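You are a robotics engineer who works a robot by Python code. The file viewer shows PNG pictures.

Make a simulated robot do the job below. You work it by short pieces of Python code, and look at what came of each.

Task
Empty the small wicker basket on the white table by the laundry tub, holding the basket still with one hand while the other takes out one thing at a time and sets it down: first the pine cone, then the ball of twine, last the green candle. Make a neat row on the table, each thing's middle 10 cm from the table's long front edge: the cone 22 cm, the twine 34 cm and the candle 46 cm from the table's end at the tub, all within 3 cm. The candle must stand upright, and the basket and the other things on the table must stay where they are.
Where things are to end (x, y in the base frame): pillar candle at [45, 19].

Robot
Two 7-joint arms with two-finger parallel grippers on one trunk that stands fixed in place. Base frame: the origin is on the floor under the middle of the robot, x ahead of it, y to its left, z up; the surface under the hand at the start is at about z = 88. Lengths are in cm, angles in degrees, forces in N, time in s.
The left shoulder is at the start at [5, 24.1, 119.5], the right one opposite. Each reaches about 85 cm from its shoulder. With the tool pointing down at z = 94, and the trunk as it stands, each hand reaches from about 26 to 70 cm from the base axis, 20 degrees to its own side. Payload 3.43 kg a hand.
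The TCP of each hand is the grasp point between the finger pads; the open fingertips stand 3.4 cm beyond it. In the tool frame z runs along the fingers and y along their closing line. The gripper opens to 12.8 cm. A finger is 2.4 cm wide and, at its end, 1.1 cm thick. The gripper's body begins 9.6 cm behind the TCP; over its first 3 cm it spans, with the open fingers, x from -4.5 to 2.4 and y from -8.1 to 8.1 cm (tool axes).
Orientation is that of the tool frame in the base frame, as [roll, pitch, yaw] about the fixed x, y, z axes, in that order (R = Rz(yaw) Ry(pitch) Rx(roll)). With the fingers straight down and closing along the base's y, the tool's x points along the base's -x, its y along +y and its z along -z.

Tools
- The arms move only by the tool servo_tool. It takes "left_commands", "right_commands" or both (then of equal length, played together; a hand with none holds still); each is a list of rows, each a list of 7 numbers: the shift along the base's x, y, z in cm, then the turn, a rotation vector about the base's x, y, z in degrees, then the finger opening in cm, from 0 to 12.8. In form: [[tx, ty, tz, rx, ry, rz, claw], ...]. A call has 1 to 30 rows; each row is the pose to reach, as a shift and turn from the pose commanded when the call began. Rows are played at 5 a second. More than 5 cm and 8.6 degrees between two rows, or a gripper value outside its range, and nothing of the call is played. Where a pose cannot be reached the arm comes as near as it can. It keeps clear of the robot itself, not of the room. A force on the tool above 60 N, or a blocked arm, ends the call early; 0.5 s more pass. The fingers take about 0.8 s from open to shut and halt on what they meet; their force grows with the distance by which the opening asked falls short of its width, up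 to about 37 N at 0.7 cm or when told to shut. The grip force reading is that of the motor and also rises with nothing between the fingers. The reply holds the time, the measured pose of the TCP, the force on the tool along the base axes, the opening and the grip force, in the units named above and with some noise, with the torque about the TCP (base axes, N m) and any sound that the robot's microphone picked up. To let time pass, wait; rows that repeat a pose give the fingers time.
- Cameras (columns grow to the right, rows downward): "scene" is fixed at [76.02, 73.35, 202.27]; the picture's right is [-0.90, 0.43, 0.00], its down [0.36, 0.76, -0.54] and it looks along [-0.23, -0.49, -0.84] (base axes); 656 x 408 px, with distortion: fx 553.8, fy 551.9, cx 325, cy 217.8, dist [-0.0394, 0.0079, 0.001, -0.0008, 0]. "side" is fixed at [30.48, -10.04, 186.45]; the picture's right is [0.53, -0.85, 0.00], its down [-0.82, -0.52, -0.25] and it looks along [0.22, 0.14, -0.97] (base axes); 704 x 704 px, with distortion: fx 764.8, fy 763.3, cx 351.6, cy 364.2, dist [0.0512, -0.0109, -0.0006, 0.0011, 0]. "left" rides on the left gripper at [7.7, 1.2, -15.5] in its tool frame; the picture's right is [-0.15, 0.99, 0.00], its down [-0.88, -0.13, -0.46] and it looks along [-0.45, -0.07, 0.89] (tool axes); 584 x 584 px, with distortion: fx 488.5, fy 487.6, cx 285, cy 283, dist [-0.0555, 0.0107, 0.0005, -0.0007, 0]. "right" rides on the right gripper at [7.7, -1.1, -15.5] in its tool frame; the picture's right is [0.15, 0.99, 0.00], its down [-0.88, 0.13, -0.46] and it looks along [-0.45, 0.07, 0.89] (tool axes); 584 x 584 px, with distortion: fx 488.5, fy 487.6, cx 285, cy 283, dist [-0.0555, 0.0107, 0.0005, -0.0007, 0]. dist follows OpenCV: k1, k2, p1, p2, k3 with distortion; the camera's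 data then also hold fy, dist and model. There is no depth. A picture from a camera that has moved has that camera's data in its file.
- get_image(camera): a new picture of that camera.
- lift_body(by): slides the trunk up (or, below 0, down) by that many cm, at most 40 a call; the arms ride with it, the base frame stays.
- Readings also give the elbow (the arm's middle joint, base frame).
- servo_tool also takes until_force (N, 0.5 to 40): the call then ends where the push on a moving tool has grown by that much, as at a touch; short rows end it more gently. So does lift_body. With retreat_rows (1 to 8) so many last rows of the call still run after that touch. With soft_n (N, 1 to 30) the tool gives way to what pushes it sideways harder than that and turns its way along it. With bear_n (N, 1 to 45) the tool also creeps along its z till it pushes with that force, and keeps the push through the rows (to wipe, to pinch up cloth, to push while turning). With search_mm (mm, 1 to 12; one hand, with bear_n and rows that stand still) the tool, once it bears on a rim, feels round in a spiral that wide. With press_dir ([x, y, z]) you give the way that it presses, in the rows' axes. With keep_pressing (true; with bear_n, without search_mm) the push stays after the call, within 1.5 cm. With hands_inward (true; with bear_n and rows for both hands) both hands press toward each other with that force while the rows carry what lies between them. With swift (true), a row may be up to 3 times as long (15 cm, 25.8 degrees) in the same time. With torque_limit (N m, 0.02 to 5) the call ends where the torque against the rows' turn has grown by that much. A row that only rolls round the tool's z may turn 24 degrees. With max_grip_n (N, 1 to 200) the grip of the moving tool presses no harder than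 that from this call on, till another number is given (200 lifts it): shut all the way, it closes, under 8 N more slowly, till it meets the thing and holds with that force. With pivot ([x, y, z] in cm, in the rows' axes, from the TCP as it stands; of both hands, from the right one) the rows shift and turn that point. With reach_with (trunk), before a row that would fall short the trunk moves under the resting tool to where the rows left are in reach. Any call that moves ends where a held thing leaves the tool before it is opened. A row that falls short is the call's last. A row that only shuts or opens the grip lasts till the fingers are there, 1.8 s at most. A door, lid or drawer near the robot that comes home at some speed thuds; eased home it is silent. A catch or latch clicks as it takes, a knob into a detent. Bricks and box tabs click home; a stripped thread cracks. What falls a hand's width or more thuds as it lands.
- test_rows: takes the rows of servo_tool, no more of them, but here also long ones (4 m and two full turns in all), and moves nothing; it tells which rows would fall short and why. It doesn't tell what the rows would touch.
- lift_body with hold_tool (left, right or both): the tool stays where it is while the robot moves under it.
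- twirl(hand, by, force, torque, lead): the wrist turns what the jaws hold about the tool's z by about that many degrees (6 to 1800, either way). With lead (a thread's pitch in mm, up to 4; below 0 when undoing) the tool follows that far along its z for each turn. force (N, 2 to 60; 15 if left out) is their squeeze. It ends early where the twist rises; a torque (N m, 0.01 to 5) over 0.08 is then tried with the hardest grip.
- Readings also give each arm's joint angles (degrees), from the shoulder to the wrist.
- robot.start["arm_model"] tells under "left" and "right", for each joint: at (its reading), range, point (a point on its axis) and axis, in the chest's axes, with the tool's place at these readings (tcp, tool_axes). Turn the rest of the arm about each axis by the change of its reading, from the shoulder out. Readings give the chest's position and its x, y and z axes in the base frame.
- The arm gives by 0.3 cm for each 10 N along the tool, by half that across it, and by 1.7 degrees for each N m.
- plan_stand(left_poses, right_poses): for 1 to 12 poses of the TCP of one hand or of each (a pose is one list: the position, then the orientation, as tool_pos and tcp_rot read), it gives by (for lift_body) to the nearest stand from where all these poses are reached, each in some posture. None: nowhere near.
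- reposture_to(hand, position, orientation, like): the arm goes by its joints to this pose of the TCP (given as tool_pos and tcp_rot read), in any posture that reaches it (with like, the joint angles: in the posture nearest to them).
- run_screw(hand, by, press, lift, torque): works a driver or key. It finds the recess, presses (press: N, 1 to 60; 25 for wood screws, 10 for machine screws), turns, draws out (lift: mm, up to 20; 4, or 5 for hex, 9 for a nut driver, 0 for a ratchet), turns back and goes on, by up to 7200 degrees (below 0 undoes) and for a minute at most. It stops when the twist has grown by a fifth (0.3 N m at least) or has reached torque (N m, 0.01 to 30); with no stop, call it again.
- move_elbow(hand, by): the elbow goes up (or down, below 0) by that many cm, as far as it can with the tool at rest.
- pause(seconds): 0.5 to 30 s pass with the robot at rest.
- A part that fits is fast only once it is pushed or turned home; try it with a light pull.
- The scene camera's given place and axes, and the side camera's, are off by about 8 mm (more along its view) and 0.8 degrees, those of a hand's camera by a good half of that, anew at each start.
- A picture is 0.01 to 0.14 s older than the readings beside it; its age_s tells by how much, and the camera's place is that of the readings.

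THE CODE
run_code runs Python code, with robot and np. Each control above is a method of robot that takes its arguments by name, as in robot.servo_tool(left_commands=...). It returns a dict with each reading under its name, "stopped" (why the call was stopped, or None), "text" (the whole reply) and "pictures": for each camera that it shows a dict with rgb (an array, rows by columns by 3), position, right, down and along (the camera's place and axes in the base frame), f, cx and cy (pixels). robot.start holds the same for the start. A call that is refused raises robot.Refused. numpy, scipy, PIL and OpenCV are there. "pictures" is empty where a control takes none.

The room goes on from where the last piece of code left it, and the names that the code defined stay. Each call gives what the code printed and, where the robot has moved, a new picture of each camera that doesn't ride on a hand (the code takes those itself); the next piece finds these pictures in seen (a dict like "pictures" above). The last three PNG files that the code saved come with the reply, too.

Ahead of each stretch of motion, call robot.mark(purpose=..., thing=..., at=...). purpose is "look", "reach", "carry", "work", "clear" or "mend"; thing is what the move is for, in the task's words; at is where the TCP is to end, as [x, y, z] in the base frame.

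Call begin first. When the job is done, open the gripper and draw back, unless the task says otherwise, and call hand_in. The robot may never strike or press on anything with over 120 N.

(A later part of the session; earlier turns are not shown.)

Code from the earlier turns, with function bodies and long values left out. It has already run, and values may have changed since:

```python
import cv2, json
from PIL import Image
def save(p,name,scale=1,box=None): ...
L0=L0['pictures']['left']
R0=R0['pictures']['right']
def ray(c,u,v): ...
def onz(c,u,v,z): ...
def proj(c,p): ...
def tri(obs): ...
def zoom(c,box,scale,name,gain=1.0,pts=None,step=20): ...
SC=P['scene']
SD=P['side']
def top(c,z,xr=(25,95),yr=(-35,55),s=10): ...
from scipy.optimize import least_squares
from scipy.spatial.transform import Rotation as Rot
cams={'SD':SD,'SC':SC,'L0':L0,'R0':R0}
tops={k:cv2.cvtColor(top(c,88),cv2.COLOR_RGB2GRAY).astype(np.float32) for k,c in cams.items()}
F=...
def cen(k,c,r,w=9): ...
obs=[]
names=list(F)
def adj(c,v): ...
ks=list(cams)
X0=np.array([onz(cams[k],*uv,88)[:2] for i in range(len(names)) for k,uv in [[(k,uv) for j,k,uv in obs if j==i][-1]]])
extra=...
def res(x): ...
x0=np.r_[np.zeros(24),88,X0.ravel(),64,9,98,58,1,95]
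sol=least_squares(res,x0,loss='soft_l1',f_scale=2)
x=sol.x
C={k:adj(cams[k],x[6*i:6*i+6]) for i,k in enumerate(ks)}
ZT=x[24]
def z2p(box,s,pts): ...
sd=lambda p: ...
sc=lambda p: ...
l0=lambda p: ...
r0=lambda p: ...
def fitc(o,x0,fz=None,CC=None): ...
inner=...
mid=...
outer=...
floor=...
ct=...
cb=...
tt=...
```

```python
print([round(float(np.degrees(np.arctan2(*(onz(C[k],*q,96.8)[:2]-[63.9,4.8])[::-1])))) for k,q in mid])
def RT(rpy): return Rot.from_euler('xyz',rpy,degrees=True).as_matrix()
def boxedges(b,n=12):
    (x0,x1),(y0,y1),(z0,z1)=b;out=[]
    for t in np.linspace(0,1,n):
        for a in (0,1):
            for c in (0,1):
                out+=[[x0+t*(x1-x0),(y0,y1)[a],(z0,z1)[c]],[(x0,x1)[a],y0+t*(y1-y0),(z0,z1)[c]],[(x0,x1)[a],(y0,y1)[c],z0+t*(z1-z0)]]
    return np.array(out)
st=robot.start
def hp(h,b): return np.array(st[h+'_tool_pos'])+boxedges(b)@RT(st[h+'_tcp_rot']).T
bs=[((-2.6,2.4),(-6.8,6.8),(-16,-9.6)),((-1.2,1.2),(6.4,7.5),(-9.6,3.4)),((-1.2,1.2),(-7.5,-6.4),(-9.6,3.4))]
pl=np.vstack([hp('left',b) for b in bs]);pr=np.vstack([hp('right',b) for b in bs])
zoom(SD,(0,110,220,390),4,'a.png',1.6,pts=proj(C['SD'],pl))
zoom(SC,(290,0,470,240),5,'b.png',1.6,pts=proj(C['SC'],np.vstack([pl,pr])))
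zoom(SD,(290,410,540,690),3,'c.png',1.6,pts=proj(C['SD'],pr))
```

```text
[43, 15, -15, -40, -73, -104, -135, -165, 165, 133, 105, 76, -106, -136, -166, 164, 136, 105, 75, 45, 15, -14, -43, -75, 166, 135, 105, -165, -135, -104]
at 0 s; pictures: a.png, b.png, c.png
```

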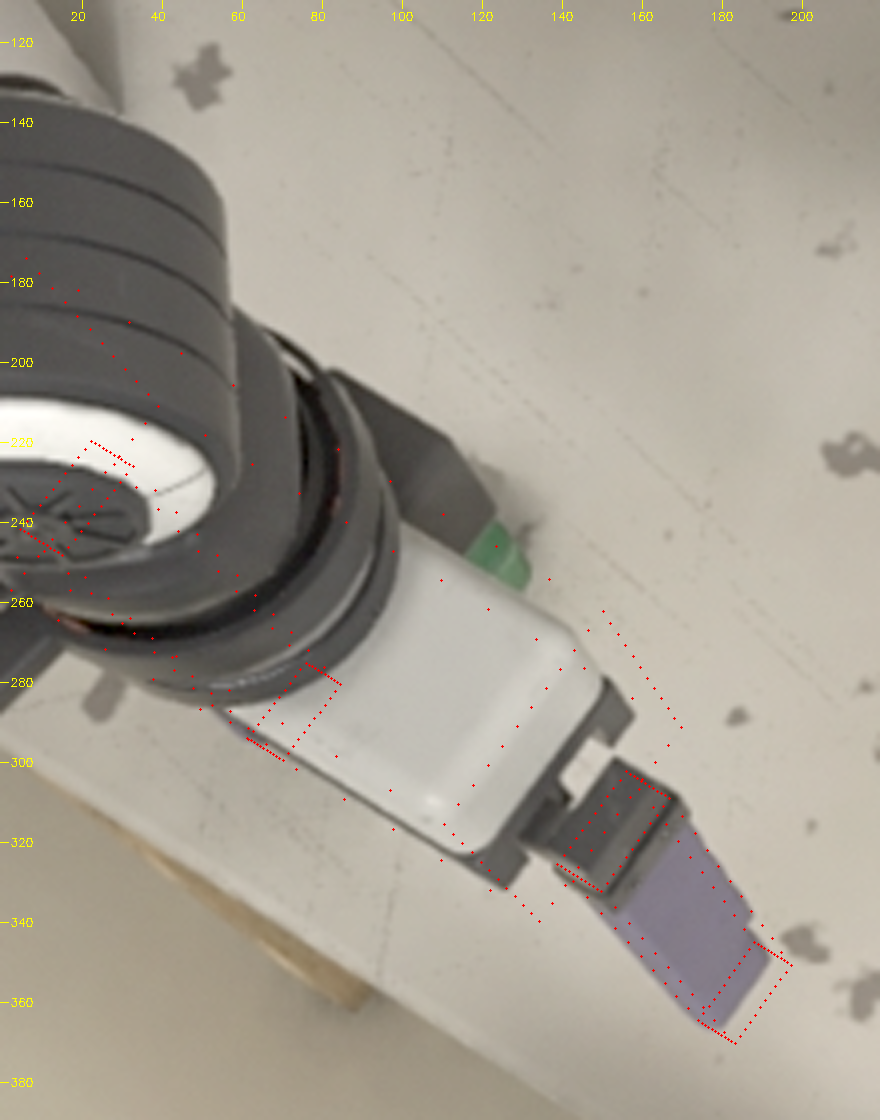

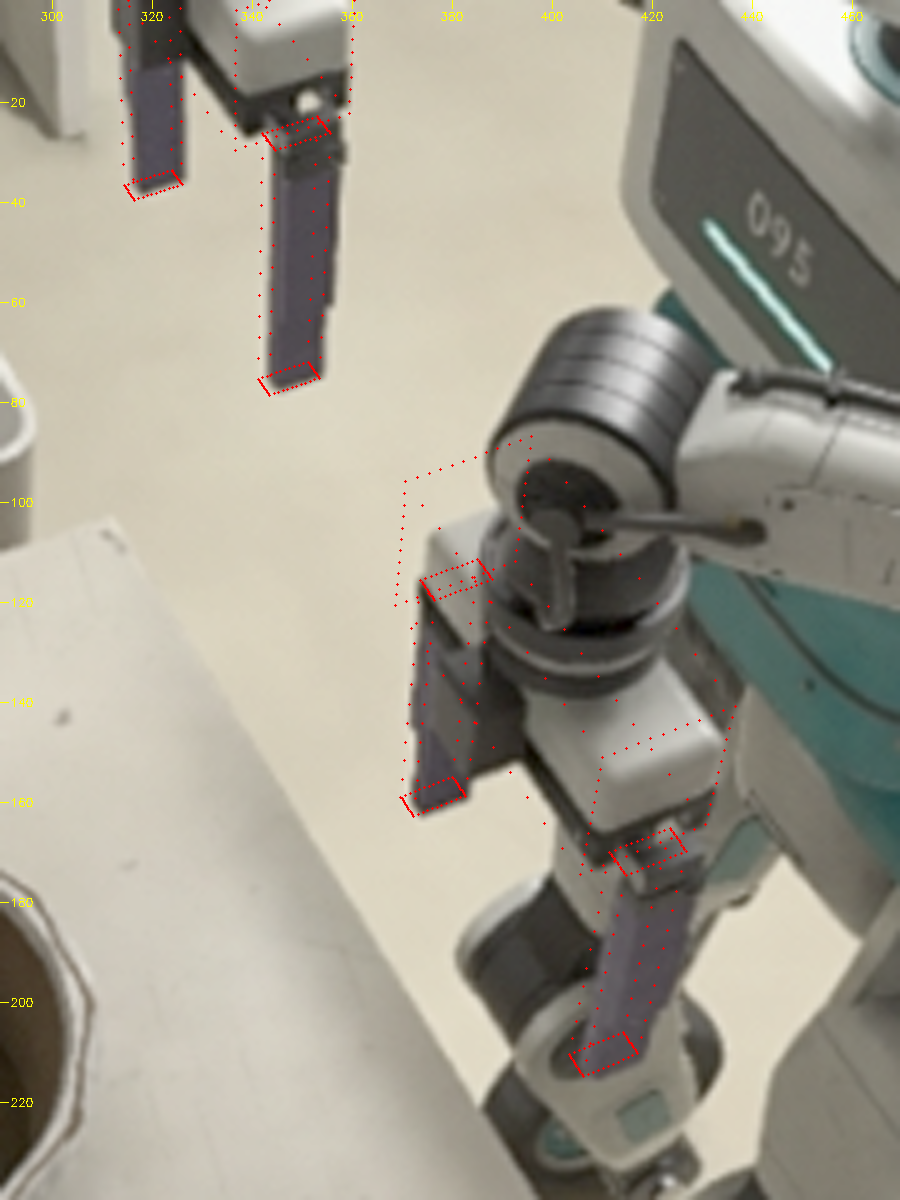

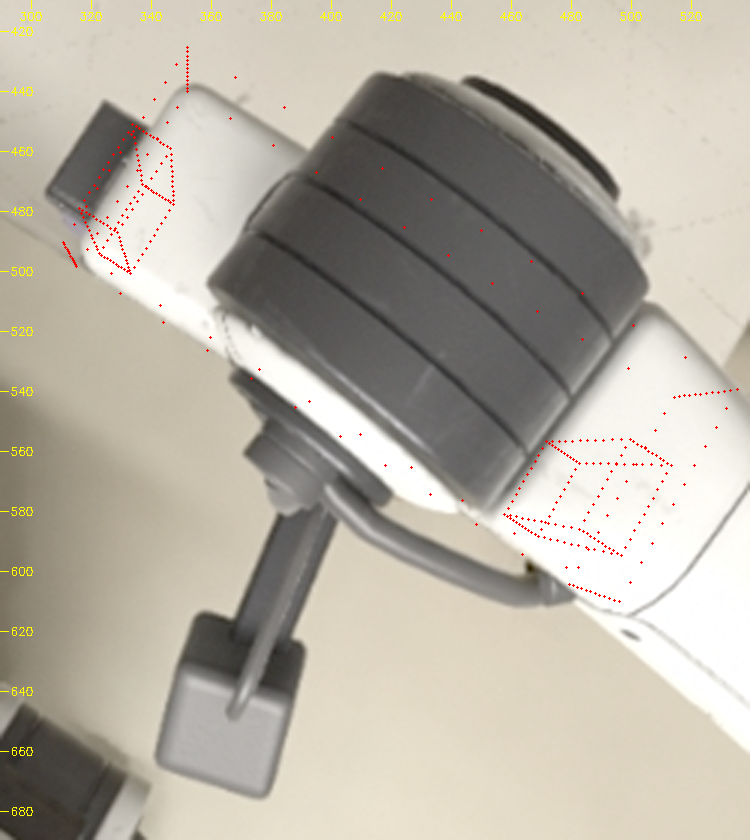

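```python
BC=np.array([63.9,4.78]);ZF=88.7
OBJ={'cone':(np.array([59.0,0.72]),2.85,94.9),'twine':(np.array([68.85,0.75]),3.4,95.4),'candle':(np.array([63.88,8.8]),2.76,96.7)}
def gboxes(op,hand):
    s=1 if hand=='left' else -1;h=op/2
    B=[((-1.2,1.2),(h,h+1.1),(-2,3.4)),((-1.2,1.2),(-h-1.1,-h),(-2,3.4)),
       ((-1.3,1.3),(h,h+1.7),(-9.6,-2)),((-1.3,1.3),(-h-1.7,-h),(-9.6,-2)),
       ((-2.4,2.4),(-6.8,6.8),(-14.2,-9.6)),((-4.5,-2.4),(-3,3),(-14,-9.6)),
       ((-3.6,3.6),(-3.6,3.6),(-27.5,-14)),((6.2,10.5),(s*1.2-1.7,s*1.2+1.7),(-19,-14.5)),((3,7),(-1,1.5),(-18,-15))]
    return B
def surf(b,d=0.7):
    g=[np.linspace(a,c,max(2,int(np.ceil((c-a)/d))+1)) for a,c in b]
    G=np.stack(np.meshgrid(*g,indexing='ij'),-1);m=np.ones(G.shape[:3],bool);m[1:-1,1:-1,1:-1]=False
    return G[m]
from functools import lru_cache
@lru_cache(None)
def gpts(op,hand): return np.vstack([surf(b,0.6 if i<4 else 1.2) for i,b in enumerate(gboxes(op,hand))])
def W(p,R,op,hand): return gpts(round(op,1),hand)@R.T+p
def dhand(pts,p,R,op,hand):
    q=(pts-p)@R;m=1e9
    for b in gboxes(op,hand):
        b=np.array(b);e=np.abs(q-b.mean(1))-(b[:,1]-b[:,0])/2
        m=min(m,(np.linalg.norm(np.maximum(e,0),axis=1)+np.minimum(e.max(1),0)).min())
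    return m
def dbasket(pts):
    r=np.linalg.norm(pts[:,:2]-BC,axis=1);q=np.stack([r,pts[:,2]],1)
    a=np.array([9.9,88.6]);b=np.array([12.1,96.3]);t=np.clip((q-a)@(b-a)/((b-a)@(b-a)),0,1)
    d1=np.linalg.norm(q-a-t[:,None]*(b-a),axis=1)-.42
    d2=np.linalg.norm(q-[12.3,96.2],axis=1)-.9
    return min(d1.min(),d2.min())
def dobj(pts,n,c=None):
    c0,r,zt=OBJ[n];c=c0 if c is None else c
    e=np.stack([np.linalg.norm(pts[:,:2]-c,axis=1)-r,pts[:,2]-zt],1)
    return (np.linalg.norm(np.maximum(e,0),axis=1)+np.minimum(e.max(1),0)).min()
R_DOWN=np.diag([-1.,1,-1])
def Rz(a): return Rot.from_euler('z',a,degrees=True).as_matrix()
def Ry(a): return Rot.from_euler('y',a,degrees=True).as_matrix()
def Rx(a): return Rot.from_euler('x',a,degrees=True).as_matrix()
def ori(yaw,lean,tilt=0): # yaw about z; lean: wrist toward -x ; tilt: wrist toward -y
    return Rz(yaw)@Rx(tilt)@Ry(-lean)@R_DOWN
SH={'left':np.array([5,24.1,119.45]),'right':np.array([5,-24.1,119.45])}
def reach(p,R,h): return np.linalg.norm(p-23.6*R[:,2]-SH[h])
for n,op,others,z in [('cone',7.6,['twine','candle'],91.6),('twine',8.6,['candle'],92.3),('candle',7.6,[],93.6)]:
    print(n)
    for yaw in {'cone':[25,32,40,48,55,62],'twine':[-25,-32,-39,-46],'candle':[0,-15,-30,-39]}[n]:
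        for lean in {'cone':[0,8,15],'twine':[25,32,38],'candle':[15,25,32]}[n]:
            R=ori(yaw,lean);p=np.r_[OBJ[n][0],z]-1.5*R[:,2];w=W(p,R,op,'left')
            print(yaw,lean,'reach %.1f basket %.2f low %.1f'%(reach(p,R,'left'),dbasket(w),w[:,2].min()),[round(dobj(w,o),2) for o in others])
```

```text
cone
25 0 reach 58.9 basket -0.04 low 89.7 [np.float64(4.24), np.float64(3.78)]
25 8 reach 56.7 basket 0.11 low 89.6 [np.float64(4.09), np.float64(3.63)]
25 15 reach 54.9 basket 0.12 low 89.5 [np.float64(3.89), np.float64(3.44)]
32 0 reach 58.9 basket 0.31 low 89.7 [np.float64(3.67), np.float64(4.36)]
32 8 reach 57.0 basket 0.48 low 89.6 [np.float64(3.52), np.float64(4.21)]
32 15 reach 55.5 basket 0.46 low 89.5 [np.float64(3.32), np.float64(4.01)]
40 0 reach 58.9 basket 0.72 low 89.7 [np.float64(2.92), np.float64(4.91)]
40 8 reach 57.4 basket 0.90 low 89.6 [np.float64(2.87), np.float64(4.76)]
40 15 reach 56.4 basket 0.86 low 89.5 [np.float64(2.68), np.float64(4.56)]
48 0 reach 58.9 basket 0.27 low 89.7 [np.float64(2.21), np.float64(5.46)]
48 8 reach 57.9 basket 0.44 low 89.6 [np.float64(2.29), np.float64(5.31)]
48 15 reach 57.2 basket 0.42 low 89.5 [np.float64(2.11), np.float64(5.12)]
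55 0 reach 58.9 basket -0.08 low 89.7 [np.float64(1.66), np.float64(5.95)]
55 8 reach 58.3 basket 0.08 low 89.6 [np.float64(1.87), np.float64(5.81)]
55 15 reach 58.0 basket 0.09 low 89.5 [np.float64(1.71), np.float64(5.63)]
62 0 reach 58.9 basket -0.39 low 89.7 [np.float64(1.22), np.float64(6.0)]
62 8 reach 58.7 basket -0.25 low 89.6 [np.float64(1.55), np.float64(5.86)]
62 15 reach 58.8 basket -0.20 low 89.5 [np.float64(1.43), np.float64(5.68)]
twine
-25 25 reach 57.6 basket -0.37 low 90.1 [np.float64(1.53)]
-25 32 reach 55.1 basket -0.34 low 90.1 [np.float64(0.74)]
-25 38 reach 53.1 basket -0.33 low 90.1 [np.float64(0.18)]
-32 25 reach 57.8 basket -0.12 low 90.1 [np.float64(2.03)]
-32 32 reach 55.4 basket -0.16 low 90.1 [np.float64(1.25)]
-32 38 reach 53.5 basket -0.17 low 90.1 [np.float64(0.5)]
-39 25 reach 58.2 basket 0.27 low 90.1 [np.float64(2.56)]
-39 32 reach 55.9 basket 0.23 low 90.1 [np.float64(1.74)]
-39 38 reach 54.1 basket 0.22 low 90.1 [np.float64(1.03)]
-46 25 reach 58.8 basket -0.10 low 90.1 [np.float64(3.16)]
-46 32 reach 56.6 basket -0.14 low 90.1 [np.float64(2.37)]
-46 38 reach 55.0 basket -0.15 low 90.1 [np.float64(1.65)]
candle
0 15 reach 54.6 basket 1.28 low 91.5 []
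0 25 reach 50.7 basket 1.28 low 91.4 []
0 32 reach 48.3 basket 1.28 low 91.4 []
-15 15 reach 54.4 basket 1.28 low 91.5 []
-15 25 reach 50.3 basket 1.29 low 91.4 []
-15 32 reach 47.8 basket 1.06 low 91.4 []
-30 15 reach 54.6 basket 1.43 low 91.5 []
-30 25 reach 50.8 basket 1.24 low 91.4 []
-30 32 reach 48.4 basket 0.95 low 91.4 []
-39 15 reach 55.0 basket 1.58 low 91.5 []
-39 25 reach 51.5 basket 1.28 low 91.4 []
-39 32 reach 49.2 basket 0.96 low 91.4 []
at 0 s; pictures: none, as the robot has not moved
```

```python
def holdpose(az,T,L,depth=1.8):
    R=ori(az+90,L,T);rim=np.r_[BC+12.1*np.array([np.cos(np.radians(az)),np.sin(np.radians(az))]),96.8]
    return rim-(3.4-depth)*R[:,2],R
GR={}
for n,yaw,lean,z,op in [('cone',40,0,91.9,7.4),('twine',-39,27,92.6,8.2),('candle',-15,15,93.6,7.6)]:
    R=ori(yaw,lean);GR[n]=(np.r_[OBJ[n][0],z]-1.5*R[:,2],R,op)
for az in(-90,-60):
  for T in(20,28,35,42):
    for L in(0,12,25,38):
        p,R=holdpose(az,T,L);w=W(p,R,1.2,'right')
        if reach(p,R,'right')>60: continue
        print(az,T,L,'reach %.1f'%reach(p,R,'right'),[round(min(dhand(w,g[0]+[0,0,dz],g[1],g[2],'left') for dz in(0,2,4,6,9,12)),1) for g in GR.values()],'obj',[round(dobj(W(p,R,4,'right'),o),1) for o in OBJ])
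```

```text
-90 20 0 reach 59.5 [np.float64(-0.8), np.float64(1.7), np.float64(7.2)] obj [np.float64(3.2), np.float64(2.6), np.float64(9.8)]
-90 20 12 reach 54.3 [np.float64(-0.9), np.float64(1.6), np.float64(7.1)] obj [np.float64(3.4), np.float64(2.6), np.float64(9.8)]
-90 20 25 reach 49.1 [np.float64(-0.7), np.float64(1.5), np.float64(7.1)] obj [np.float64(3.6), np.float64(2.7), np.float64(9.7)]
-90 20 38 reach 44.7 [np.float64(-0.7), np.float64(1.5), np.float64(7.3)] obj [np.float64(3.9), np.float64(2.9), np.float64(9.7)]
-90 28 0 reach 59.1 [np.float64(0.5), np.float64(1.5), np.float64(8.5)] obj [np.float64(3.4), np.float64(2.8), np.float64(9.8)]
-90 28 12 reach 53.9 [np.float64(0.4), np.float64(1.5), np.float64(8.4)] obj [np.float64(3.5), np.float64(2.8), np.float64(9.7)]
-90 28 25 reach 48.7 [np.float64(0.6), np.float64(1.4), np.float64(8.4)] obj [np.float64(3.7), np.float64(3.0), np.float64(9.6)]
-90 28 38 reach 44.3 [np.float64(0.7), np.float64(1.5), np.float64(8.5)] obj [np.float64(4.1), np.float64(3.1), np.float64(9.6)]
-90 35 0 reach 59.0 [np.float64(1.3), np.float64(1.4), np.float64(8.4)] obj [np.float64(3.7), np.float64(3.0), np.float64(9.8)]
-90 35 12 reach 53.8 [np.float64(1.4), np.float64(1.5), np.float64(8.3)] obj [np.float64(3.7), np.float64(3.1), np.float64(9.7)]
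-90 35 25 reach 48.6 [np.float64(1.7), np.float64(1.4), np.float64(8.2)] obj [np.float64(3.9), np.float64(3.3), np.float64(9.6)]
-90 35 38 reach 44.2 [np.float64(1.9), np.float64(1.5), np.float64(8.3)] obj [np.float64(4.2), np.float64(3.3), np.float64(9.6)]
-90 42 0 reach 59.0 [np.float64(1.2), np.float64(1.4), np.float64(8.3)] obj [np.float64(4.0), np.float64(3.3), np.float64(9.9)]
-90 42 12 reach 53.8 [np.float64(1.4), np.float64(1.4), np.float64(8.2)] obj [np.float64(4.0), np.float64(3.4), np.float64(9.8)]
-90 42 25 reach 48.6 [np.float64(1.6), np.float64(1.5), np.float64(8.1)] obj [np.float64(4.2), np.float64(3.6), np.float64(9.6)]
-90 42 38 reach 44.2 [np.float64(1.9), np.float64(1.4), np.float64(8.2)] obj [np.float64(4.5), np.float64(3.6), np.float64(9.6)]
-60 20 25 reach 60.0 [np.float64(0.7), np.float64(0.8), np.float64(8.4)] obj [np.float64(6.7), np.float64(0.5), np.float64(9.4)]
-60 20 38 reach 55.3 [np.float64(0.5), np.float64(0.9), np.float64(8.5)] obj [np.float64(7.0), np.float64(0.4), np.float64(9.3)]
-60 28 38 reach 56.5 [np.float64(1.8), np.float64(1.0), np.float64(8.5)] obj [np.float64(7.0), np.float64(0.7), np.float64(9.2)]
-60 35 38 reach 57.6 [np.float64(2.9), np.float64(1.0), np.float64(8.3)] obj [np.float64(7.1), np.float64(0.9), np.float64(9.2)]
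-60 42 38 reach 58.7 [np.float64(4.0), np.float64(0.9), np.float64(8.3)] obj [np.float64(7.3), np.float64(1.2), np.float64(9.2)]
at 0 s; pictures: none, as the robot has not moved
```

```python
CUR={h:[np.array(st[h+'_tool_pos'],float),RT(st[h+'_tcp_rot']),12.8] for h in('left','right')}
def row(h,p,R,op,base=None):
    p0,R0_,_=base or CUR[h]
    return [*map(float,np.array(p)-p0),*map(float,Rot.from_matrix(R@R0_.T).as_rotvec(degrees=True)),float(op)]
TG={'cone':np.array([44.8,-4.7]),'twine':np.array([44.8,7.3]),'candle':np.array([44.9,19.2])}
for T,L in[(30,15),(36,15)]:
    ph,Rh=holdpose(-90,T,L)
    print(T,L,ph,Rot.from_matrix(Rh).as_euler('xyz',degrees=True))
    ls=[]
    for n,(p,R,op) in GR.items():
        d=np.r_[TG[n]-OBJ[n][0],-.6]
        ls+=[(p+[0,0,12],R,op),(p,R,op),(p+[0,0,12],R,op),(p+d+[0,0,12],R,op),(p+d,R,op),(p+d+[0,0,10],R,op)]
        w=W(ph,Rh,1.2,'right');print(n,[round(dhand(w,*q,'left'),1) for q in ls[-6:]],'basket',round(dbasket(W(p+d,R,op+1,'left')),1))
    r=robot.test_rows(left_commands=[row('left',*q) for q in ls],right_commands=[row('right',ph,Rh,1.2)]*len(ls))
    print(r['text'])
```

```text
30 15 [63.48588953 -8.09274066 98.13842609] [149.13252221  12.95253964 172.36925979]
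cone [np.float64(2.6), np.float64(1.6), np.float64(2.6), np.float64(4.3), np.float64(3.1), np.float64(4.0)] basket 6.2
twine [np.float64(4.2), np.float64(1.6), np.float64(4.2), np.float64(17.5), np.float64(20.7), np.float64(18.2)] basket 4.0
candle [np.float64(10.4), np.float64(8.4), np.float64(10.4), np.float64(25.2), np.float64(25.6), np.float64(25.3)] basket 8.5
left hand would fall short: row 1, 2, 3, 4, 5, 6, 7, 8, 9, 10, 13, 14, 15, 16 (row 1: joint 1, 2 at its end (1 is at the shoulder); short by 20.3 cm and 26.0 degrees; another posture of the arm reaches the last pose; with reach_with the robot looks for a place from which the rows are in reach)
36 15 [63.48588953 -8.22841113 98.05032065] [143.0505333   12.08654885 171.04963235]
cone [np.float64(3.8), np.float64(1.5), np.float64(3.8), np.float64(5.3), np.float64(3.8), np.float64(5.3)] basket 6.2
twine [np.float64(4.7), np.float64(1.5), np.float64(4.7), np.float64(18.4), np.float64(20.7), np.float64(19.0)] basket 4.0
candle [np.float64(11.4), np.float64(8.2), np.float64(11.4), np.float64(26.2), np.float64(26.4), np.float64(26.3)] basket 8.5
left hand would fall short: row 1, 2, 3, 4, 5, 6, 7, 8, 9, 10, 13, 14, 15, 16 (row 1: joint 1, 2 at its end (1 is at the shoulder); short by 20.3 cm and 26.0 degrees; another posture of the arm reaches the last pose; with reach_with the robot looks for a place from which the rows are in reach)
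at 0 s; pictures: scene, side
```

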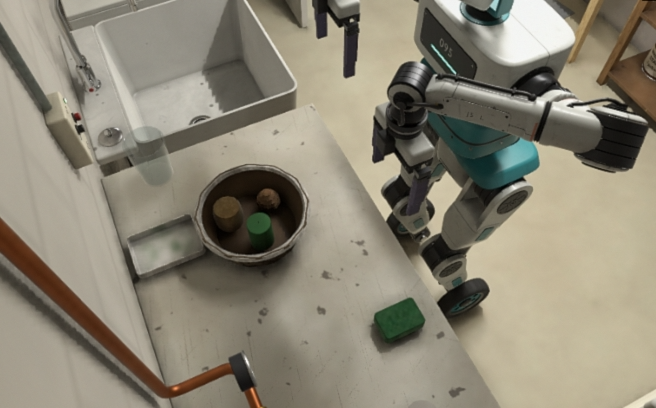

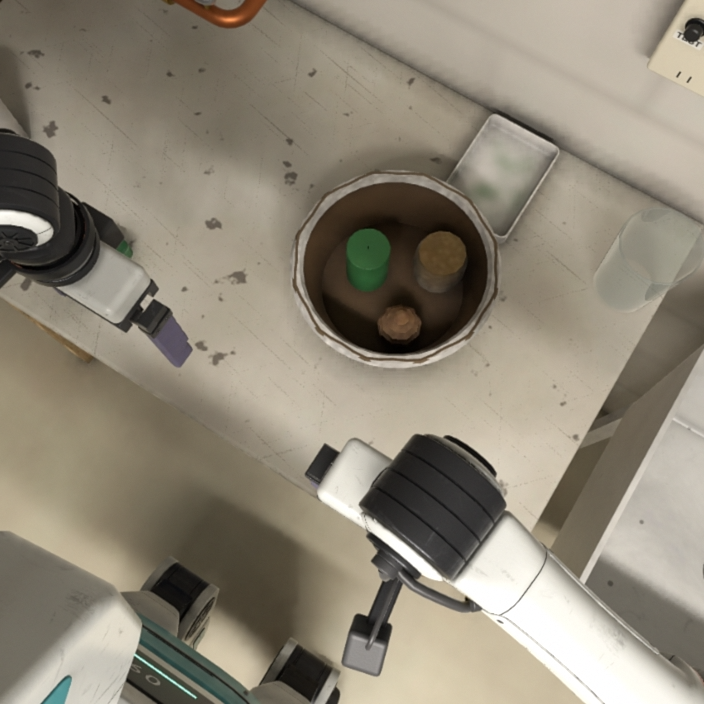

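```python
AM=st['arm_model'];CH=np.array(st['chest position'],float)
def fk(h,q,ch=None,full=False):
    m=AM[h];R=np.eye(3);t=np.zeros(3);pts=[]
    for i in range(7):
        a=np.array(m['axis'][i]);a=a/np.linalg.norm(a);p=np.array(m['point'][i]);pts.append(R@p+t)
        Ri=Rot.from_rotvec(a*np.radians(q[i]-m['at'][i])).as_matrix()
        t=R@(p-Ri@p)+t;R=R@Ri
    ch=CH if ch is None else ch
    p=R@np.array(m['tcp'])+t+ch;Rt=R@np.array(m['tool_axes']).T
    return (p,Rt,np.array(pts)+ch) if full else (p,Rt)
def ik(h,p,R,q0,w=0.002):
    rg=np.array(AM[h]['range']);q0=np.clip(q0,rg[:,0]+1,rg[:,1]-1)
    def f(q):
        a,b=fk(h,q);return np.r_[a-p,Rot.from_matrix(b@R.T).as_rotvec()*30,w*(q-q0)]
    s=least_squares(f,q0,bounds=(rg[:,0],rg[:,1]),max_nfev=60);return s.x,np.linalg.norm(s.fun[:6])
qL=np.array(st['left_joint angles']);rg=np.array(AM['left']['range'])
p,R,op=GR['cone'];pre=p+[0,0,12]
rng=np.random.default_rng(0);sols=[]
for i in range(50):
    q,e=ik('left',pre,R,rng.uniform(rg[:,0],rg[:,1]),w=0.0003)
    if e<.05: sols.append(q)
sols.sort(key=lambda q:np.abs(q-qL).max())
for q in sols:
    path=np.array([fk('left',qL+(q-qL)*t)[0] for t in np.linspace(0,1,21)])
    d=pre-path[0];d/=np.linalg.norm(d);dev=np.linalg.norm(np.cross(path-path[0],d),axis=1).max()
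    print(q.round(0),'elbow',fk('left',q,full=True)[2][3].round(0),'dev %.0f'%dev,path.min(0).round(0),path.max(0).round(0))
```

```text
[100.  -7. -90.  33.  96. -98.  80.] elbow [ 35.  18. 125.] dev 28 [38.  1. 95.] [ 59.  49. 119.]
[101.  -7. -92.  33.  98. -97.  80.] elbow [ 35.  18. 125.] dev 28 [38.  1. 95.] [ 59.  49. 119.]
[  98.   -7.  -83.   33.   89. -100.   81.] elbow [ 35.  18. 124.] dev 29 [38.  1. 94.] [ 59.  50. 119.]
[  96.   -7.  -77.   33.   83. -102.   80.] elbow [ 35.  18. 123.] dev 30 [38.  1. 94.] [ 59.  50. 120.]
[102.  -7. -95.  33. 101. -96.  80.] elbow [ 35.  18. 125.] dev 27 [38.  1. 95.] [ 59.  48. 119.]
[  92.   -9.  -63.   33.   68. -106.   79.] elbow [ 35.  18. 121.] dev 32 [38.  1. 94.] [ 59.  52. 120.]
[  92.   -9.  -62.   33.   67. -106.   79.] elbow [ 35.  18. 121.] dev 32 [38.  1. 94.] [ 59.  52. 120.]
[  91.   -9.  -59.   33.   64. -107.   79.] elbow [ 35.  17. 121.] dev 32 [38.  1. 94.] [ 59.  53. 120.]
[  90.  -10.  -55.   33.   60. -108.   78.] elbow [ 35.  17. 121.] dev 33 [38.  1. 93.] [ 60.  53. 121.]
[  89.  -11.  -51.   33.   56. -109.   77.] elbow [ 35.  17. 120.] dev 33 [38.  1. 93.] [ 60.  54. 121.]
[ 105.   -8. -108.   33.  115.  -92.   79.] elbow [ 35.  18. 127.] dev 26 [38.  1. 95.] [ 59.  46. 118.]
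[ 110.  -10. -125.   33.  133.  -88.   76.] elbow [ 34.  17. 129.] dev 24 [38.  1. 95.] [ 59.  45. 118.]
[ 108.   -9. -119.   33.  -54.   89. -103.] elbow [ 34.  18. 128.] dev 48 [ 38.  -6. 103.] [ 75.  67. 124.]
[ 103.   -7. -101.   33.  -72.   94. -100.] elbow [ 35.  18. 126.] dev 49 [ 38.  -5. 103.] [ 74.  68. 127.]
[ 101.   -7.  -92.   33.  -82.   97. -100.] elbow [ 35.  18. 125.] dev 49 [ 38.  -4. 103.] [ 73.  69. 129.]
[ 98.  -7. -82.  33. -92. 100. -99.] elbow [ 35.  18. 124.] dev 49 [ 38.  -3. 104.] [ 73.  70. 131.]
[  95.   -7.  -75.   33.  -99.  102. -100.] elbow [ 35.  18. 123.] dev 49 [ 38.  -3. 104.] [ 72.  70. 132.]
[  95.   -8.  -73.   33. -102.  103. -100.] elbow [ 35.  18. 123.] dev 49 [ 38.  -2. 104.] [ 72.  70. 133.]
[  93.   -8.  -67.   33. -107.  105. -100.] elbow [ 35.  18. 122.] dev 48 [ 38.  -2. 104.] [ 72.  70. 134.]
at 0 s; pictures: none, as the robot has not moved
```

```python
for pm,Rm in [([52,11,111],ori(30,0)),([48,16,112],ori(20,0)),([45,18,112],ori(15,0))]:
    pm=np.array(pm,float);print(pm)
    for q3 in(-50,-70,-90,-110,-130):
        q,e=ik('left',pm,Rm,np.array([105,5,q3,70,-q3+10,-100,80.]),w=0.0003)
        FF=[fk('left',qL+(q-qL)*t) for t in np.linspace(0,1,21)];path=np.array([f[0] for f in FF])
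        d=pm-path[0];d/=np.linalg.norm(d);dev=np.linalg.norm(np.cross(path-path[0],d),axis=1).max()
        print(q.round(0),round(e,2),'elbow',fk('left',q,full=True)[2][3].round(0),'dev %.0f'%dev,path.min(0).round(0),path.max(0).round(0))
def rpy(R): return Rot.from_matrix(R).as_euler('xyz',degrees=True).round(2).tolist()
lp=[[*map(float,q[0]),*rpy(q[1])] for i,q in enumerate(ls) if i%6 in(0,1,3,4)]
print(robot.plan_stand(left_poses=lp,right_poses=[[*map(float,ph),*rpy(Rh)]]*12)['text'])
Image.fromarray(np.vstack([top(C['SD'],88.1,(20,100),(-10,100),6),top(C['SC'],88.1,(0,80),(-10,100),6)])).save('a.png')
```

```text
[ 52.  11. 111.]
[  96.   20.  -70.   74.   89. -113.   85.] 0.0 elbow [ 35.  33. 123.] dev 22 [ 38.  11. 104.] [ 52.  45. 119.]
[  98.   20.  -74.   74.   93. -110.   85.] 0.0 elbow [ 34.  33. 124.] dev 21 [ 38.  11. 104.] [ 52.  45. 119.]
[ 107.   22.  -88.   74.  103. -102.   84.] 0.0 elbow [ 33.  34. 128.] dev 20 [ 38.  11. 105.] [ 52.  44. 119.]
[ 115.   21. -101.   74.  113.  -94.   82.] 0.0 elbow [ 32.  33. 132.] dev 19 [ 38.  11. 106.] [ 52.  43. 119.]
[ 119.   20. -108.   74.  118.  -91.   80.] 0.0 elbow [ 31.  33. 133.] dev 18 [ 38.  11. 106.] [ 52.  42. 118.]
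[ 48.  16. 112.]
[  95.   31.  -68.   88.   94. -115.   79.] 0.0 elbow [ 32.  38. 123.] dev 20 [ 37.  16. 106.] [ 48.  44. 119.]
[  98.   31.  -71.   88.   96. -113.   79.] 0.0 elbow [ 32.  39. 124.] dev 20 [ 37.  16. 107.] [ 48.  43. 119.]
[ 108.   33.  -86.   88.  105. -104.   77.] 0.0 elbow [ 31.  39. 128.] dev 19 [ 38.  16. 107.] [ 48.  42. 119.]
[117.  33. -99.  88. 112. -96.  75.] 0.0 elbow [ 29.  39. 131.] dev 18 [ 38.  16. 108.] [ 48.  42. 119.]
[ 124.   31. -109.   88.  118.  -91.   72.] 0.0 elbow [ 28.  39. 134.] dev 17 [ 38.  15. 108.] [ 48.  41. 118.]
[ 45.  18. 112.]
[  95.   37.  -67.   97.   98. -115.   78.] 0.0 elbow [ 31.  41. 123.] dev 19 [ 36.  18. 108.] [ 45.  42. 118.]
[  98.   37.  -70.   97.   99. -113.   77.] 0.0 elbow [ 30.  41. 123.] dev 19 [ 36.  18. 108.] [ 45.  42. 118.]
[ 108.   39.  -85.   97.  106. -105.   75.] 0.0 elbow [ 29.  42. 127.] dev 18 [ 37.  18. 108.] [ 45.  41. 118.]
[119.  39. -99.  97. 113. -97.  72.] 0.0 elbow [ 27.  42. 131.] dev 17 [ 37.  18. 109.] [ 45.  41. 118.]
[ 121.   39. -102.   97.  114.  -95.   72.] 0.0 elbow [ 27.  42. 132.] dev 17 [ 37.  18. 109.] [ 45.  41. 118.]
by: None
at 0 s; pictures: scene, side, a.png
```

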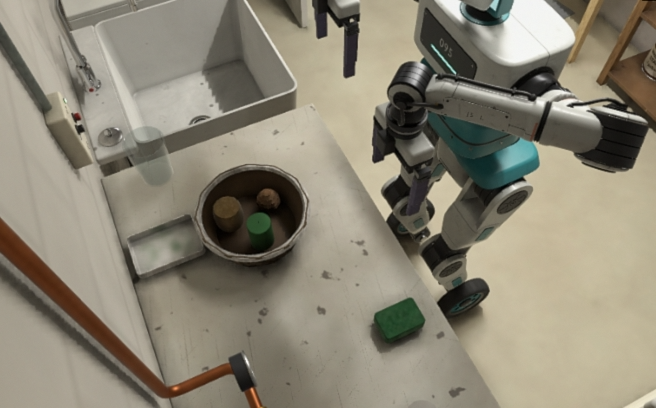

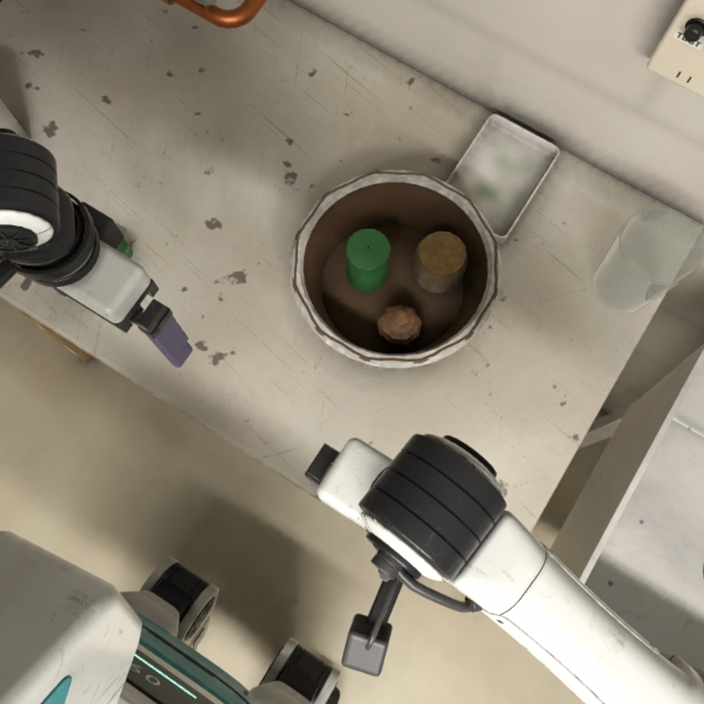

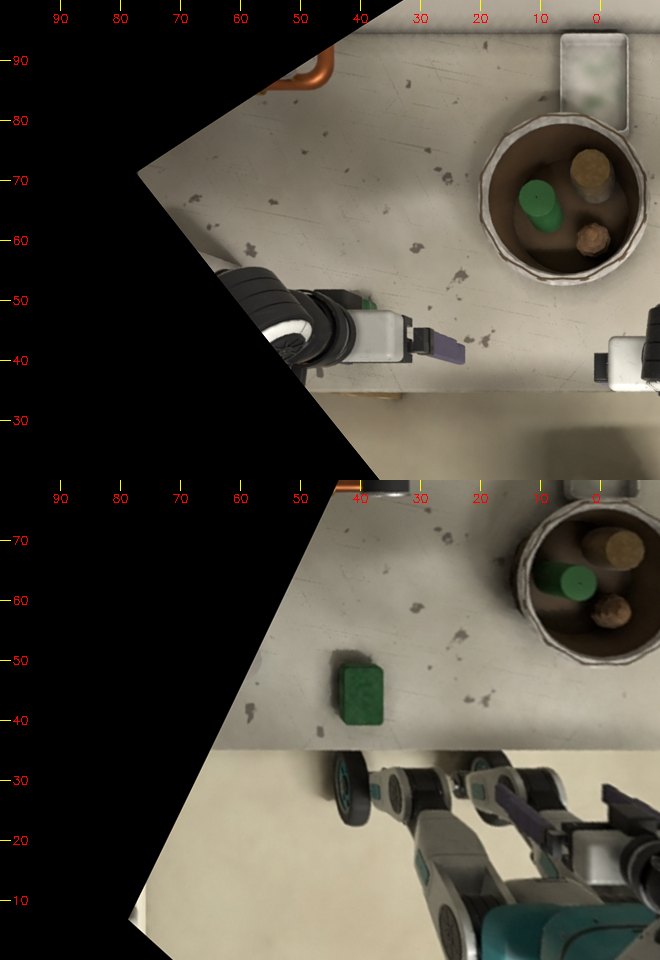

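```python
for q in lp: print(np.round(q,1),robot.plan_stand(left_poses=[q])['text'])
print(robot.plan_stand(right_poses=[[*map(float,ph),*rpy(Rh)]])['text'])
zoom(SC,(360,348,480,408),7,'a.png',1.0);zoom(SD,(0,60,100,170),7,'b.png',1.0)
print(onz(C['SC'],415,403,88.1),onz(C['SC'],415,403,100),onz(C['SD'],22,130,88.1),onz(C['SD'],0,100,95))
```

```text
[  59.     0.7  105.4 -180.     0.  -140. ] by: None
[  59.     0.7   93.4 -180.     0.  -140. ] by: None
[  44.8   -4.7  104.8 -180.     0.  -140. ] by: 0.0
[  44.8   -4.7   92.8 -180.     0.  -140. ] by: 0.0
[ 68.3   1.2 105.9 180.   27.  141. ] by: 0.0
[ 68.3   1.2  93.9 180.   27.  141. ] by: 0.0
[ 44.3   7.7 105.3 180.   27.  141. ] by: 0.0
[ 44.3   7.7  93.3 180.   27.  141. ] by: 0.0
[ 63.5   8.9 107.  180.   15.  165. ] by: 0.0
[ 63.5   8.9  95.  180.   15.  165. ] by: 0.0
[ 44.5  19.3 106.4 180.   15.  165. ] by: 0.0
[ 44.5  19.3  94.4 180.   15.  165. ] by: 0.0
by: 0.0
[50.07157382 56.86694548 88.1       ] [ 52.81550674  58.61979971 100.        ] [56.03992954 61.48438586 88.1       ] [56.18279579 61.59138139 95.        ]
at 0 s; pictures: scene, side, a.png, b.png
```

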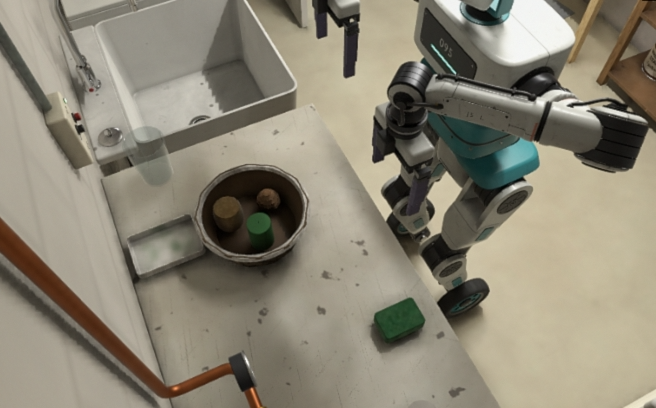

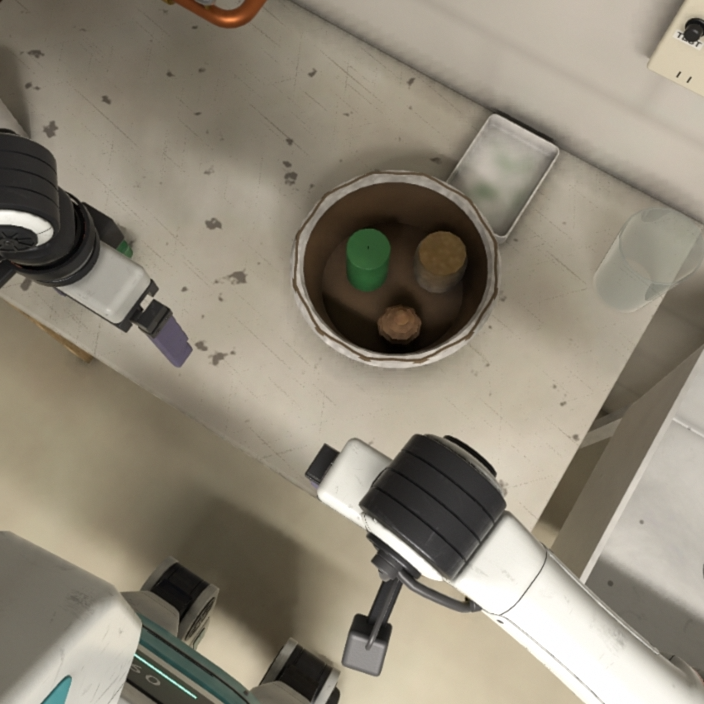

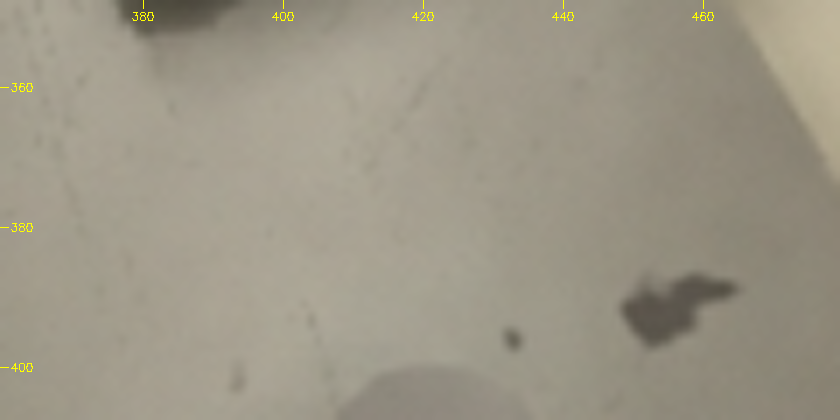

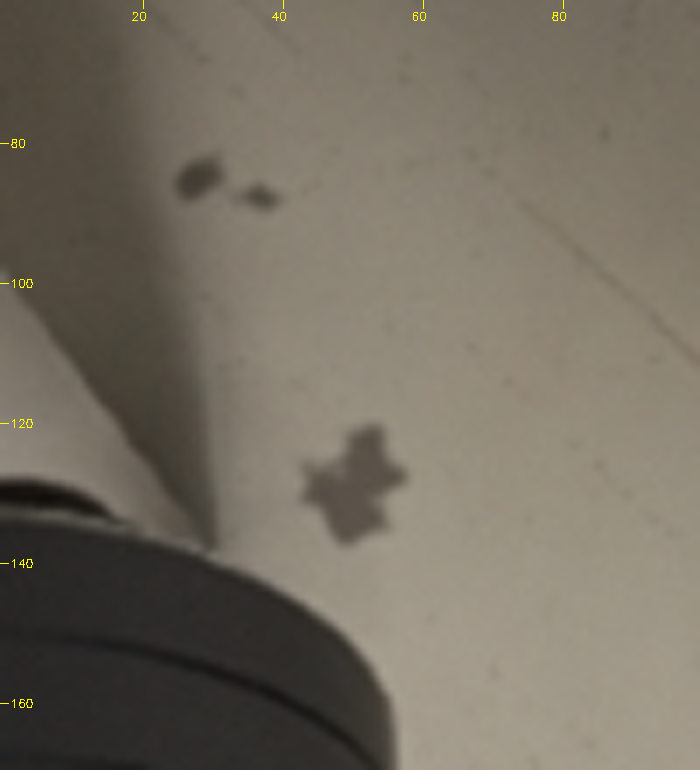

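```python
for lean in(4,8,12,16,20):
    R=ori(40,lean);p=np.r_[OBJ['cone'][0],91.9]-1.5*R[:,2]
    w=W(p,R,7.4,'left');out=[]
    for T,L in[(30,15),(36,15),(36,6),(36,25),(42,15)]:
        a,b=holdpose(-90,T,L);wr=W(a,b,1.2,'right');d=np.r_[TG['cone']-OBJ['cone'][0],-.6]
        out.append((round(float(min(dhand(wr,p+[0,0,dz],R,7.4,'left') for dz in(0,3,6,9,12))),1),round(float(min(dhand(wr,p+d*t+[0,0,dz],R,7.4,'left') for t,dz in[(.3,11),(.6,11),(1,11),(1,5),(1,0)])),1)))
    print(lean,[robot.plan_stand(left_poses=[[*map(float,p+[0,0,dz]),*rpy(R)]])['text'] for dz in(0,12)],round(dbasket(w),2),out)
```

```text
4 ['by: None', 'by: None'] 0.94 [(0.3, 1.2), (1.5, 2.4), (1.3, 3.8), (1.5, 1.1), (1.4, 3.4)]
8 ['by: 0.0', 'by: None'] 1.03 [(-0.3, 1.2), (0.7, 2.4), (0.9, 3.8), (0.8, 0.9), (1.4, 3.4)]
12 ['by: 0.0', 'by: 0.0'] 1.13 [(-0.6, 1.1), (0.3, 2.3), (0.9, 3.8), (-0.1, 0.9), (1.2, 3.4)]
16 ['by: 0.0', 'by: 0.0'] 0.88 [(-0.8, 1.1), (-0.5, 2.3), (0.9, 3.8), (-0.4, 0.9), (0.5, 3.4)]
20 ['by: 0.0', 'by: 0.0'] 0.57 [(-1.2, 1.1), (-0.5, 2.3), (0.9, 3.9), (-0.8, 0.9), (0.5, 3.4)]
at 0 s; pictures: scene, side
```

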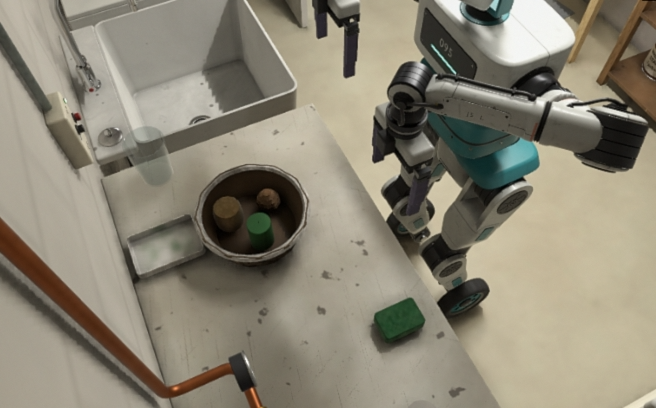

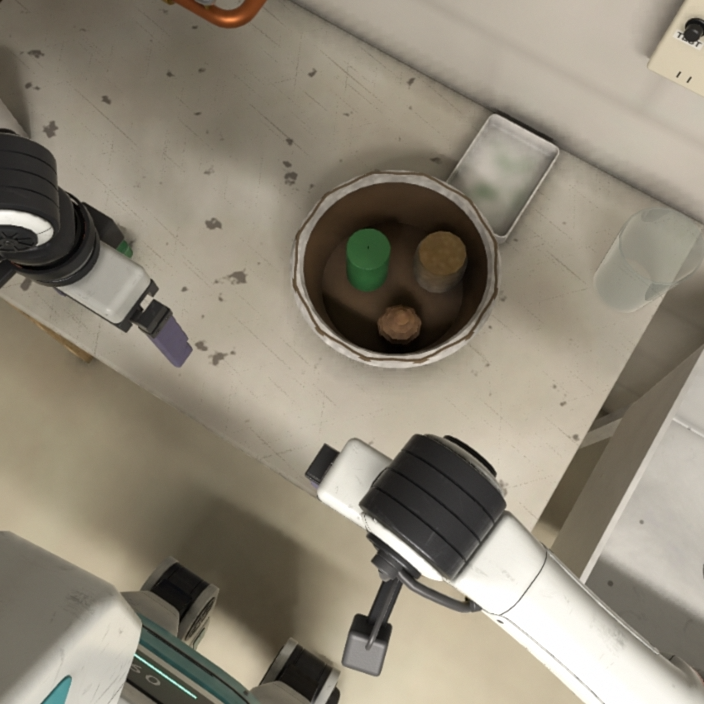

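```python
M=np.diag([1.,-1,1])
for lean in(0,4,8):
    R=ori(40,lean);p=np.r_[OBJ['cone'][0],91.9]-1.5*R[:,2];d=np.r_[TG['cone']-OBJ['cone'][0],-.6]
    seq=[(p+[0,0,9],R,7),(p,R,7),(p+[0,0,11],R,7),(p+d+[0,0,11],R,7),(p+d,R,7),(p+d+[0,0,11],R,7)]+ls[6:]
    print(lean,robot.test_rows(right_commands=[row('right',M@a,M@b@M,c) for a,b,c in seq])['text'])
# hand-to-hand margin of the self-clearance: right hand beside the left one
for gap in(3,2,1,0.3,-1):
    print(gap,robot.test_rows(right_commands=[row('right',[38.35,21.56-16.2-gap,115.64],R_DOWN,12.8)])['text'])
```

```text
0 right hand would fall short: row 7, 8, 9 (row 7: joint 7 at its end (1 is at the shoulder); short by 1.1 cm and 4.0 degrees; another posture of the arm reaches the last pose; with reach_with the robot looks for a place from which the rows are in reach)
4 right hand would fall short: row 7, 8, 9 (row 7: joint 7 at its end (1 is at the shoulder); short by 1.1 cm and 3.0 degrees; another posture of the arm reaches the last pose; with reach_with the robot looks for a place from which the rows are in reach)
8 right hand would fall short: row 7, 8, 9 (row 7: joint 7 at its end (1 is at the shoulder); short by 1.0 cm and 3.0 degrees; another posture of the arm reaches the last pose; with reach_with the robot looks for a place from which the rows are in reach)
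3 every row is in reach
2 every row is in reach
1 every row is in reach
0.3 every row is in reach
-1 every row is in reach
at 0 s; pictures: scene, side
```

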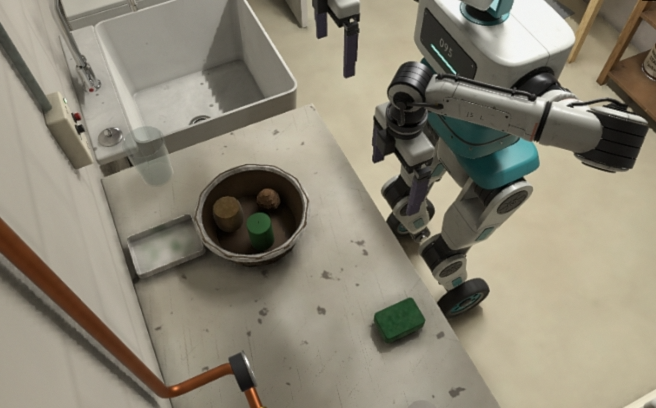

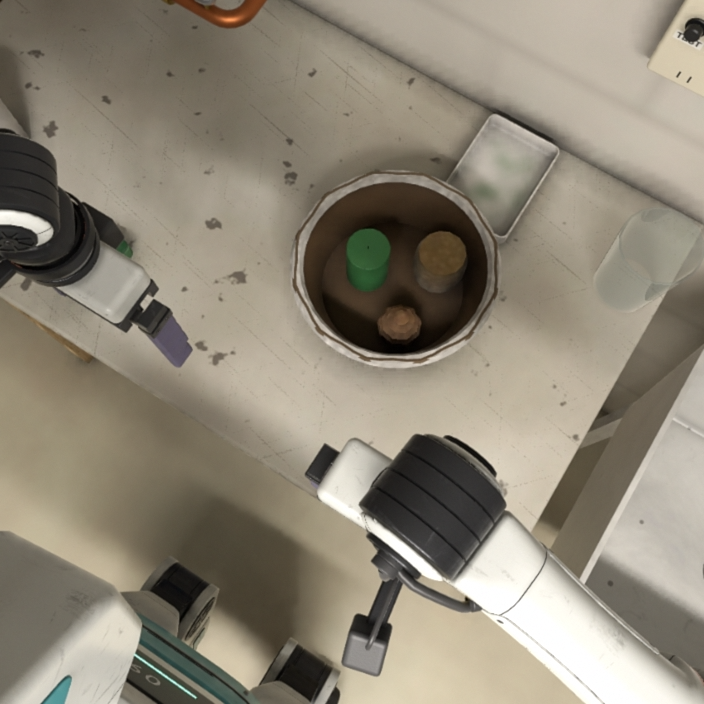

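```python
def show(r):
    print('stopped:',r['stopped'])
    for k in r:
        if k not in('text','pictures','stopped','chest axes'): print(' ',k,r[k])
pm=np.array([52,11,111.]);Rm=ori(30,0)
robot.mark(purpose='reach',thing='pine cone',at=pm.tolist())
r=robot.reposture_to(hand='left',position=pm.tolist(),orientation=rpy(Rm),like=[115,21,-101,74,113,-94,82])
print(r['text'])
CUR['left']=[pm,Rm,12.8]
L1=robot.get_image(camera='left')['pictures']['left'];save(L1,'a.png',1.5)
```

```text
t: 5.2
left_tool_pos: [52.0, 10.89, 111.06]
left_tcp_rot: [180.0, 0.0, -150.1]
left_ft_force: [-0.8, -0.3, 0.0]
left_torque: [0.04, 0.02, 0.01]
left_opening: 12.83
left_gripper_force: 0.1
left_joint angles: [114.8, 21.0, -101.4, 74.4, 112.7, -94.2, 81.7]
left_elbow: [32.06, 33.37, 131.5]
right_tool_pos: [35.26, -12.08, 120.34]
right_tcp_rot: [179.9, 0.1, 180.0]
right_ft_force: [0.4, -0.5, 0.0]
right_torque: [0.0, -0.01, -0.03]
right_opening: 12.78
right_gripper_force: 0.0
right_joint angles: [111.7, 31.0, -68.6, 104.1, -61.4, 115.0, -96.7]
right_elbow: [30.4, -38.43, 130.24]
trunk travel left (down, up): [-36.6, 3.5]
chest position: [0.01, -0.02, 119.48]
chest axes: [[1.0, 0.0, 0.0], [0.0, 1.0, 0.0], [0.0, 0.0, 1.0]]
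at 5 s; pictures: scene, side, a.png
```

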